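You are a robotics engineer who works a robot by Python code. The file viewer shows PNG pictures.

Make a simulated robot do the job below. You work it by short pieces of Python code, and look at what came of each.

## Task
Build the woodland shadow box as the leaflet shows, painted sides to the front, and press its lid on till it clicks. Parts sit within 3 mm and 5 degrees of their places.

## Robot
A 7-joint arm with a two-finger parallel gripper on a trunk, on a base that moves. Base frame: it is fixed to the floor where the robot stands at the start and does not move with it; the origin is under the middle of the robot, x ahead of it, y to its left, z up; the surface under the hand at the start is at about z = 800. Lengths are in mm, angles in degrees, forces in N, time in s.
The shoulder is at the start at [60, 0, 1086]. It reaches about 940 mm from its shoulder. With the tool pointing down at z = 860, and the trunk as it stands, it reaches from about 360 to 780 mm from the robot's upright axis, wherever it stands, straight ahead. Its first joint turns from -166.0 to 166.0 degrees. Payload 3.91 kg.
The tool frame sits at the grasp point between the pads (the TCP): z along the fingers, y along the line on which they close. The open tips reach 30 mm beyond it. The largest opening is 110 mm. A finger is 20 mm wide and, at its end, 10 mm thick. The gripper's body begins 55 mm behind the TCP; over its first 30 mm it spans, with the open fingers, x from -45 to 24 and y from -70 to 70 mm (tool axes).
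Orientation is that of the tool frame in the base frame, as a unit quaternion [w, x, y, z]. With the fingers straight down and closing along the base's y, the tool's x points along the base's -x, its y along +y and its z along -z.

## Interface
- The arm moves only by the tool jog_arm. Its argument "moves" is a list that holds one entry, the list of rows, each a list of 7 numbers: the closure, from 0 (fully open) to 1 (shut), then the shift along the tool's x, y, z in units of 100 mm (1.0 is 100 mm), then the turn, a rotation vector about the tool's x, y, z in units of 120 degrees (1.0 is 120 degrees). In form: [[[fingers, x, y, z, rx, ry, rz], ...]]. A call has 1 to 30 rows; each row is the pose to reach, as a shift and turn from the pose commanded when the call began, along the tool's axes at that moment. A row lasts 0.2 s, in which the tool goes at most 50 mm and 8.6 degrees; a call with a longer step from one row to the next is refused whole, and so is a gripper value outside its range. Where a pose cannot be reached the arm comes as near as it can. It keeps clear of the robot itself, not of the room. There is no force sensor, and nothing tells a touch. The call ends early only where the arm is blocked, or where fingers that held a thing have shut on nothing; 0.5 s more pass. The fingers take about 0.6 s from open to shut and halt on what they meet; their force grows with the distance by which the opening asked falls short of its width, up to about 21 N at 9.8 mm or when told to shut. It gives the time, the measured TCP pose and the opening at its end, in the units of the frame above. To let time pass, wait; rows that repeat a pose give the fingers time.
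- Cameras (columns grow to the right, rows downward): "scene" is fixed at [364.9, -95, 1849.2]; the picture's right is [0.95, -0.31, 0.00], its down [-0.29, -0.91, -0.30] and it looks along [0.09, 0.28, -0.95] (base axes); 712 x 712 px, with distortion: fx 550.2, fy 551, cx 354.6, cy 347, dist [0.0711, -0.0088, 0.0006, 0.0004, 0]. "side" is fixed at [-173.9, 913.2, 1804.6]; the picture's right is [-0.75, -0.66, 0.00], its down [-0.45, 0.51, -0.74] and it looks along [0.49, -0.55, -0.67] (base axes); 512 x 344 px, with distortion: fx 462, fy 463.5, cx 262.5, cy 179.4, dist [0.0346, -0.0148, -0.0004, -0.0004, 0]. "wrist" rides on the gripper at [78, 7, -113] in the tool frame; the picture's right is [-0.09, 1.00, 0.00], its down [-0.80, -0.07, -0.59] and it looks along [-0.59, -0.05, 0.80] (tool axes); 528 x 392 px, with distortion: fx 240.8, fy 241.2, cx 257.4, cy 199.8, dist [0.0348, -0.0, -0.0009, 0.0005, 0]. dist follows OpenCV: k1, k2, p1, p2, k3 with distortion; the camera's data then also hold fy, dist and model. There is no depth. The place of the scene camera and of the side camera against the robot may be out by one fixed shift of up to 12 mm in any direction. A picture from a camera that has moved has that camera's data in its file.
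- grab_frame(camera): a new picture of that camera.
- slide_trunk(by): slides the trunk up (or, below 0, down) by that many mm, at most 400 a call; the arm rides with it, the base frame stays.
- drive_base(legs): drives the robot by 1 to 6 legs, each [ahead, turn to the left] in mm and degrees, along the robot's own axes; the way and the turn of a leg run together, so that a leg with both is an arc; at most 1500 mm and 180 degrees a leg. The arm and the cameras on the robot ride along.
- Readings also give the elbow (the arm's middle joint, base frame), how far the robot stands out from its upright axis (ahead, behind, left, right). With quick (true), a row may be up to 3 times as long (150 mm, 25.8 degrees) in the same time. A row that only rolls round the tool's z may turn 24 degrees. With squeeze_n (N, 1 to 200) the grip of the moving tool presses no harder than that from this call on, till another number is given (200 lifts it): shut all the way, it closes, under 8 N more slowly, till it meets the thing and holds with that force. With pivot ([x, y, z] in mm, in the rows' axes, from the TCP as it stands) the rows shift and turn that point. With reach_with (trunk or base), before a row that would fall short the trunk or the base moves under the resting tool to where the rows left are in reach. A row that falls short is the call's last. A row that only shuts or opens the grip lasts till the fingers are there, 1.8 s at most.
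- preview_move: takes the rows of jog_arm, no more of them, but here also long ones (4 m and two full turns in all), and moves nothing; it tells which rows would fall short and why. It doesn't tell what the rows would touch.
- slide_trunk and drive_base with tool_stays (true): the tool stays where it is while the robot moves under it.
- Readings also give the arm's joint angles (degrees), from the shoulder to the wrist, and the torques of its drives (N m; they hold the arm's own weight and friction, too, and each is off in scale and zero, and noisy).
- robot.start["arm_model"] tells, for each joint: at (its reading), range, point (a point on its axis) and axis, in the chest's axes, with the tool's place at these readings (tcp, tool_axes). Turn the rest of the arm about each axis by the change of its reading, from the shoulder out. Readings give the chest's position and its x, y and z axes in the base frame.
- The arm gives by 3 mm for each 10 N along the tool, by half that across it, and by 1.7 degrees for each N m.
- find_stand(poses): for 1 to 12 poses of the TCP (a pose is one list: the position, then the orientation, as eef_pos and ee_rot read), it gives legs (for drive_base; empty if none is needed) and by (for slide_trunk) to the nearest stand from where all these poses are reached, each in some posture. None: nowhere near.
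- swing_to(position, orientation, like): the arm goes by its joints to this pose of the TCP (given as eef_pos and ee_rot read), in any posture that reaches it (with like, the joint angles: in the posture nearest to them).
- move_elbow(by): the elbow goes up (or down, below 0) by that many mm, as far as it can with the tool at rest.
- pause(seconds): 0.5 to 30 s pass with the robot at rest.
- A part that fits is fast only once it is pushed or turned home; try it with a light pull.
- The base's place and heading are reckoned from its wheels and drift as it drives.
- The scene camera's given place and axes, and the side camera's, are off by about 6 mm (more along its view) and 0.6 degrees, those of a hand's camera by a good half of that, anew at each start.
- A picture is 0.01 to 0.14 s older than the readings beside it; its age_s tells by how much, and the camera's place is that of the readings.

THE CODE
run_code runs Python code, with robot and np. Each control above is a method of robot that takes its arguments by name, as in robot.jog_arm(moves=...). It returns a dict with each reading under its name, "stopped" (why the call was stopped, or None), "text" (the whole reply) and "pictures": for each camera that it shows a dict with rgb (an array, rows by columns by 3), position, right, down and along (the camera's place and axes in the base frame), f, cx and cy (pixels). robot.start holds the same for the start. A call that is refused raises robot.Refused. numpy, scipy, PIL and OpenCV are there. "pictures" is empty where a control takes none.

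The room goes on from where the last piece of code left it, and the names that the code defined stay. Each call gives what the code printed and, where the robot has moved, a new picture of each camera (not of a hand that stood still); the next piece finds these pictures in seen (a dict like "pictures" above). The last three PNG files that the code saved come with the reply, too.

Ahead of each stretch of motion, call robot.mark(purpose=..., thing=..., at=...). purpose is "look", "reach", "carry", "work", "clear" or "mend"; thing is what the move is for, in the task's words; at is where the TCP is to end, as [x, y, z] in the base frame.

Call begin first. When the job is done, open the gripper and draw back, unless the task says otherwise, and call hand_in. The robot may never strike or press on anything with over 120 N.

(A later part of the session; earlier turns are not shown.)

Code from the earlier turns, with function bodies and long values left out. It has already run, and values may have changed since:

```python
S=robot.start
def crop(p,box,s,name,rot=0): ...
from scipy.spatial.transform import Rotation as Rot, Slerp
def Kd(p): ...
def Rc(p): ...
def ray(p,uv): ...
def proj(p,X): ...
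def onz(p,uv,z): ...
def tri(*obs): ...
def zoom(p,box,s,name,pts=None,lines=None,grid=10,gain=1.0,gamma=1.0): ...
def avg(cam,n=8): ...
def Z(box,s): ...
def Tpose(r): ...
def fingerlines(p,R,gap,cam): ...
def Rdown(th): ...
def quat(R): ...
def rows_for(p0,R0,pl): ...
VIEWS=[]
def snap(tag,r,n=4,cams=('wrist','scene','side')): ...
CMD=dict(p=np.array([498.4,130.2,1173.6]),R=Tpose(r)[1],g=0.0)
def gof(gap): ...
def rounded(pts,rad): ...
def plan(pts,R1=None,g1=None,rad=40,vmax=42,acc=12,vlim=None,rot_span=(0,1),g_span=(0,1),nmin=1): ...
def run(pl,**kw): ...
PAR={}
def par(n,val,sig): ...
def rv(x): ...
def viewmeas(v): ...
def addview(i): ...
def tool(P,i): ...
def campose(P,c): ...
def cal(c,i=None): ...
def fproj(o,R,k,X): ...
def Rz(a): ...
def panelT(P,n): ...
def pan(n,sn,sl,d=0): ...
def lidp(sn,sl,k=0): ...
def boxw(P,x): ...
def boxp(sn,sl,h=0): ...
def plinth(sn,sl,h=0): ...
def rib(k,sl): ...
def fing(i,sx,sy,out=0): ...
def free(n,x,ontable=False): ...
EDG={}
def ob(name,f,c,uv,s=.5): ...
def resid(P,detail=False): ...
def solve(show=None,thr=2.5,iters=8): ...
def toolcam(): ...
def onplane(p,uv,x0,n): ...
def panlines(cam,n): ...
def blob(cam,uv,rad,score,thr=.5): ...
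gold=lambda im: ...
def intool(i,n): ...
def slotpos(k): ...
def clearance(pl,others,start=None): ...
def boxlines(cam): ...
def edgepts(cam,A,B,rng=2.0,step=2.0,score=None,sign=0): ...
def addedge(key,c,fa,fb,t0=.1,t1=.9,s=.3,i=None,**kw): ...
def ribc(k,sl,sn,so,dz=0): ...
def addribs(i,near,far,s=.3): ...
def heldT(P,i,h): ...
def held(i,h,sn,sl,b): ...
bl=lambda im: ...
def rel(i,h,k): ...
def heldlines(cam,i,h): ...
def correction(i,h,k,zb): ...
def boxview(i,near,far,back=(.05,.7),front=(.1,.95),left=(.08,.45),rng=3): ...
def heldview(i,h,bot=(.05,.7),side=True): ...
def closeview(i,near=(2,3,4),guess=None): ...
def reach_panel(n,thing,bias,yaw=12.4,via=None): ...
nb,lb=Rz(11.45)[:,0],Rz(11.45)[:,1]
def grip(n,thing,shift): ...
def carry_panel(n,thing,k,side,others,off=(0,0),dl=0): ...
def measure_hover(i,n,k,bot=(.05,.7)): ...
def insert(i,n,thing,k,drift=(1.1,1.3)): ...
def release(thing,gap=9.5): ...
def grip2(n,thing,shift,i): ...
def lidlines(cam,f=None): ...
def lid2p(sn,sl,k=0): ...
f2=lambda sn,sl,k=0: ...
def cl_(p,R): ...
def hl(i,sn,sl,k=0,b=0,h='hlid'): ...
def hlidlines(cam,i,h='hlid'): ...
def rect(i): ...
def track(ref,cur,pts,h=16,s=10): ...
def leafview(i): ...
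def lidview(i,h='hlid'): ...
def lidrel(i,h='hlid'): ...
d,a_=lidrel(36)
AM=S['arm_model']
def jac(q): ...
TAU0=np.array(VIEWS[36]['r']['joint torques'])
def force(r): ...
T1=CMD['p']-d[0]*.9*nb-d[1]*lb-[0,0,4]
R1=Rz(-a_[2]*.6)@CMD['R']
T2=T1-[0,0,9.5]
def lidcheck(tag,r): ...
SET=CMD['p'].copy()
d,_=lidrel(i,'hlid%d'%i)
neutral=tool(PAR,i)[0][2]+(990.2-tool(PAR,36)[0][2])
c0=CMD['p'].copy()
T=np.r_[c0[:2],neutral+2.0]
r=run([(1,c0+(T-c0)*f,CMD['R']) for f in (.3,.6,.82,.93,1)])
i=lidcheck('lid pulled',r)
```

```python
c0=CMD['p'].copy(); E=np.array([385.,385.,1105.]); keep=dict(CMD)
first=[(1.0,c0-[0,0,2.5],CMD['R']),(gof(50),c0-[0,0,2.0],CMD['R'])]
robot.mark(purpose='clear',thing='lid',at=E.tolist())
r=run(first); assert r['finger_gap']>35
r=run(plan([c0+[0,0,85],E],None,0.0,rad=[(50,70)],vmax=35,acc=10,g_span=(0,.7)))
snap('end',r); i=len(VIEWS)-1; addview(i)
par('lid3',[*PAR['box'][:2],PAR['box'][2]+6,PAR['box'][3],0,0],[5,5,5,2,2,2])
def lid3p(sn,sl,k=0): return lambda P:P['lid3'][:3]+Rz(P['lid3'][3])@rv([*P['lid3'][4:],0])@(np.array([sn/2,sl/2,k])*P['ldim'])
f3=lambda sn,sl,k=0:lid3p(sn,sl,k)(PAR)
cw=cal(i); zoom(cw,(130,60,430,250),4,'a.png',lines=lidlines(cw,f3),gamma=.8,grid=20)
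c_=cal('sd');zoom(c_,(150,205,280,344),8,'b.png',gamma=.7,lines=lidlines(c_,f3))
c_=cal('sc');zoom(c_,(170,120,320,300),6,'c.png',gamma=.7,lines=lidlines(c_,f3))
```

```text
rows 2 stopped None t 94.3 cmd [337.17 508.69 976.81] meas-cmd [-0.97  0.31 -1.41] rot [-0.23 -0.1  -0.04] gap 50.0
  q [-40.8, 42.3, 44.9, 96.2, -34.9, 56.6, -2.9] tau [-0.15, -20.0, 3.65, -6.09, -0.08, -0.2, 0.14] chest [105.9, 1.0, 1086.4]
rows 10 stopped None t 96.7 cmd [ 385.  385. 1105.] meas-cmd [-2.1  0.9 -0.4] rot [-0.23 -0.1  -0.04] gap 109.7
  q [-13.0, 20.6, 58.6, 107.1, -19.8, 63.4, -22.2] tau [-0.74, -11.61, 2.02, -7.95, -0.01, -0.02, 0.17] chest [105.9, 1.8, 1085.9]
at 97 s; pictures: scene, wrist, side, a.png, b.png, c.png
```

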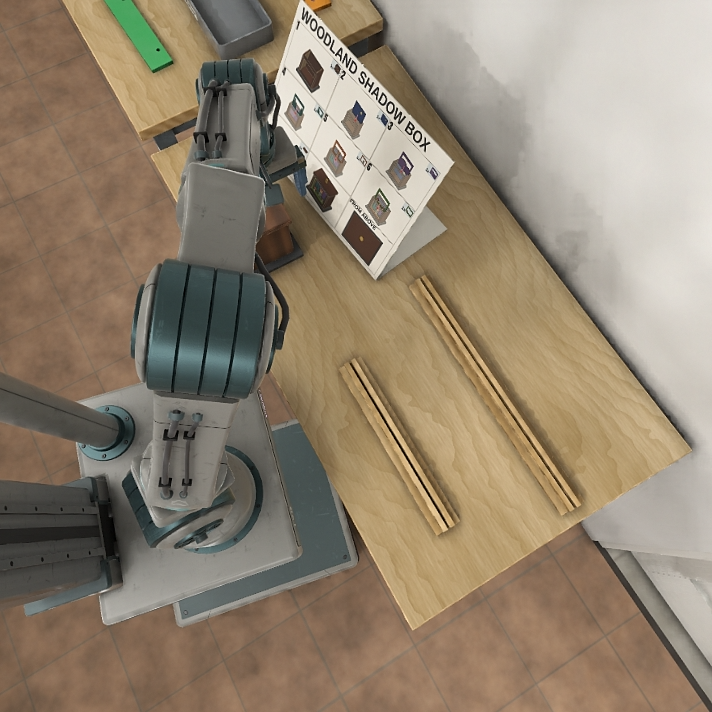

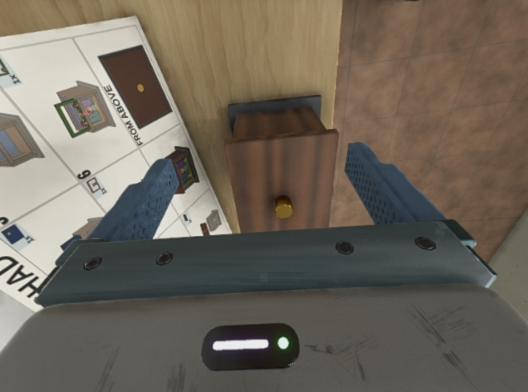

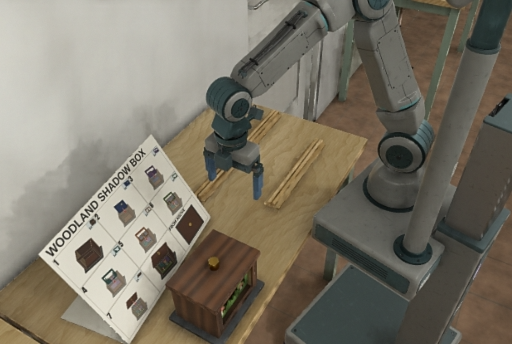

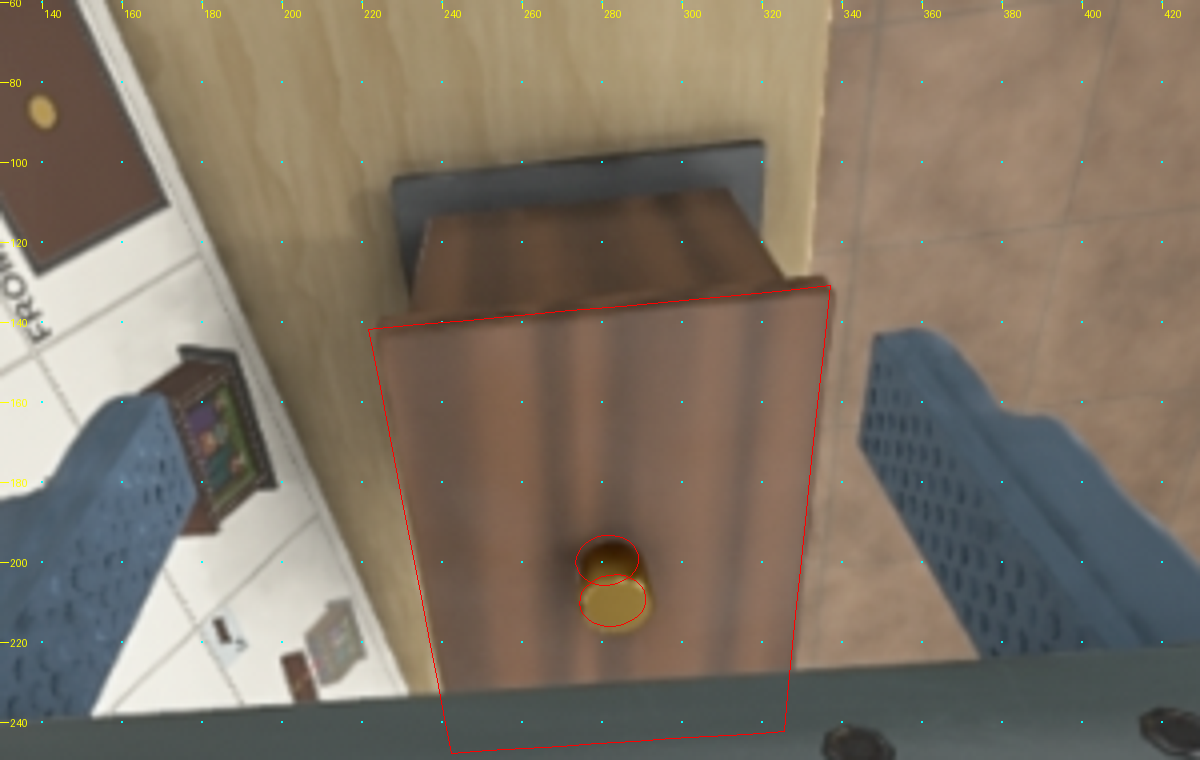

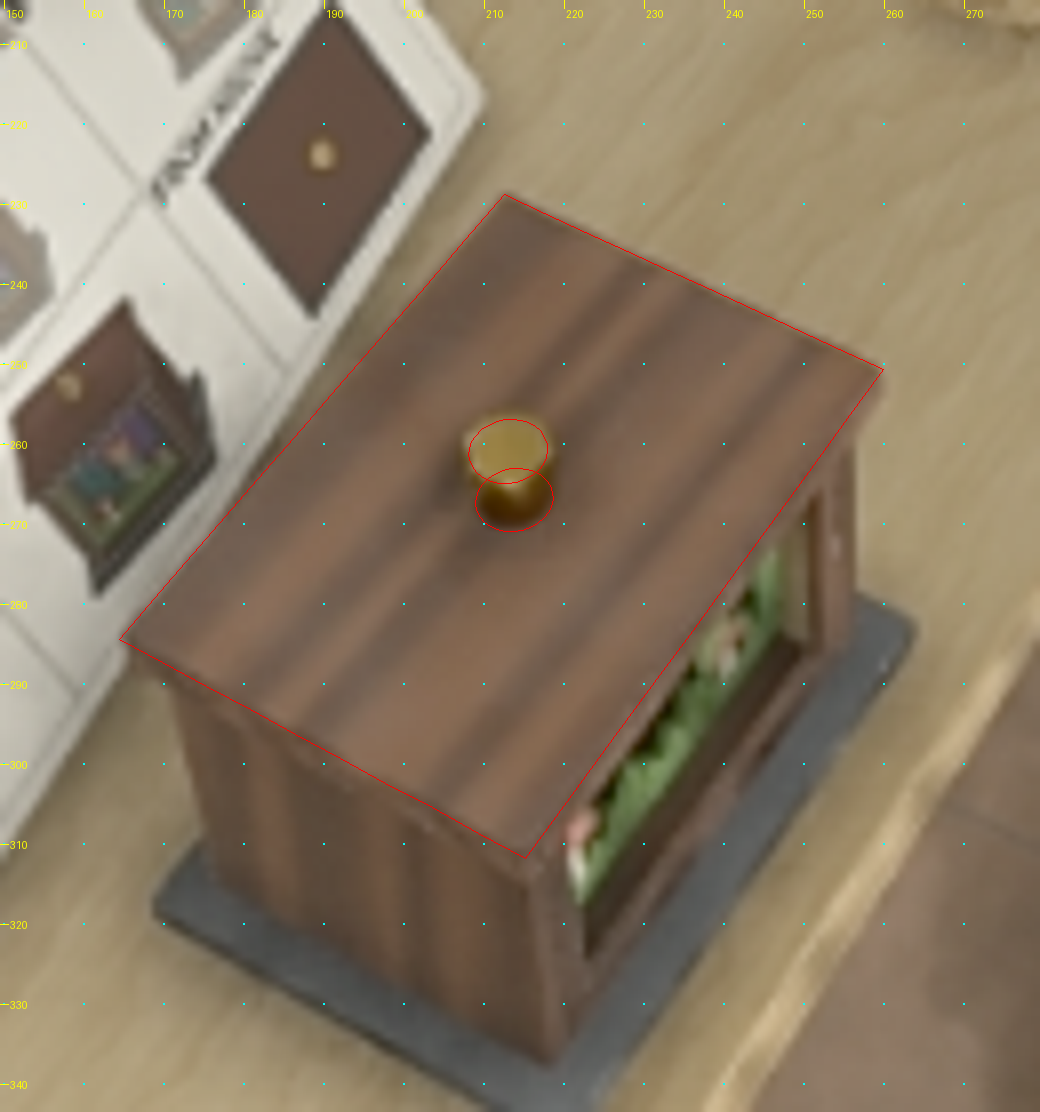

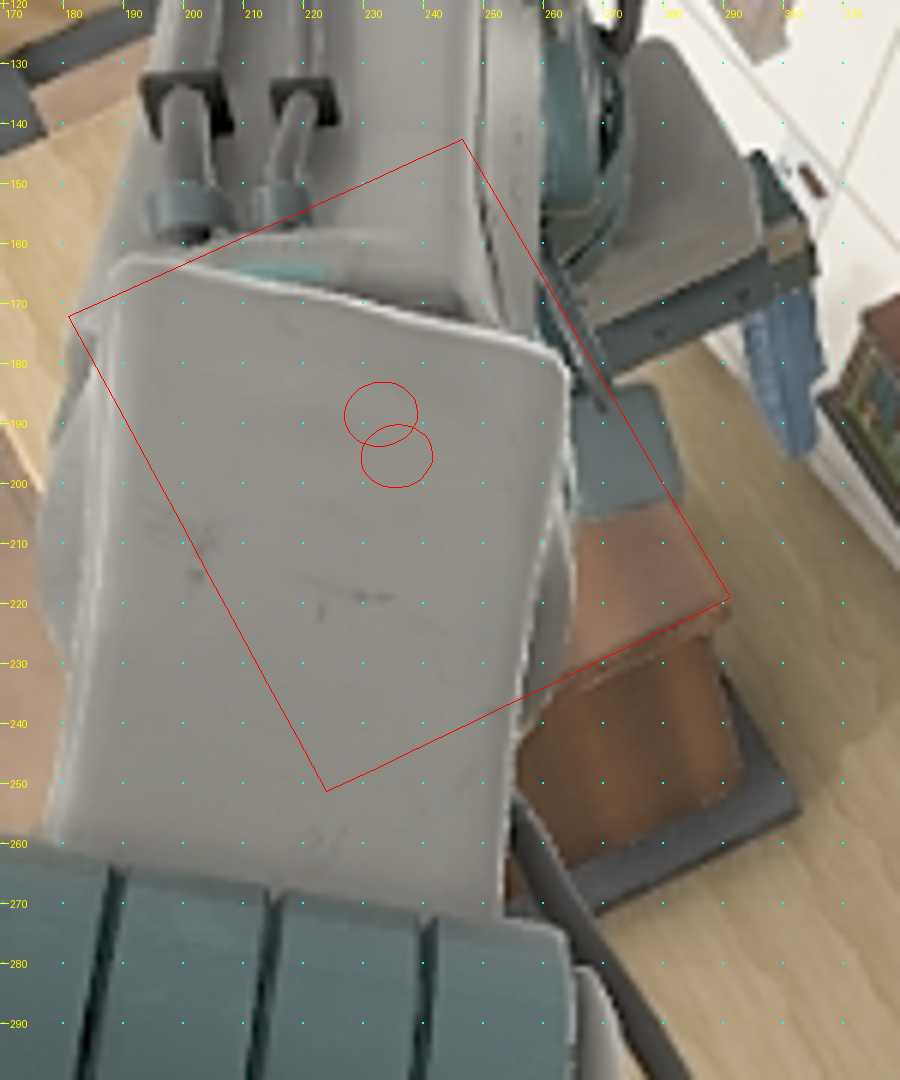

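Request:
hand_in()

```text
Handed in.
```

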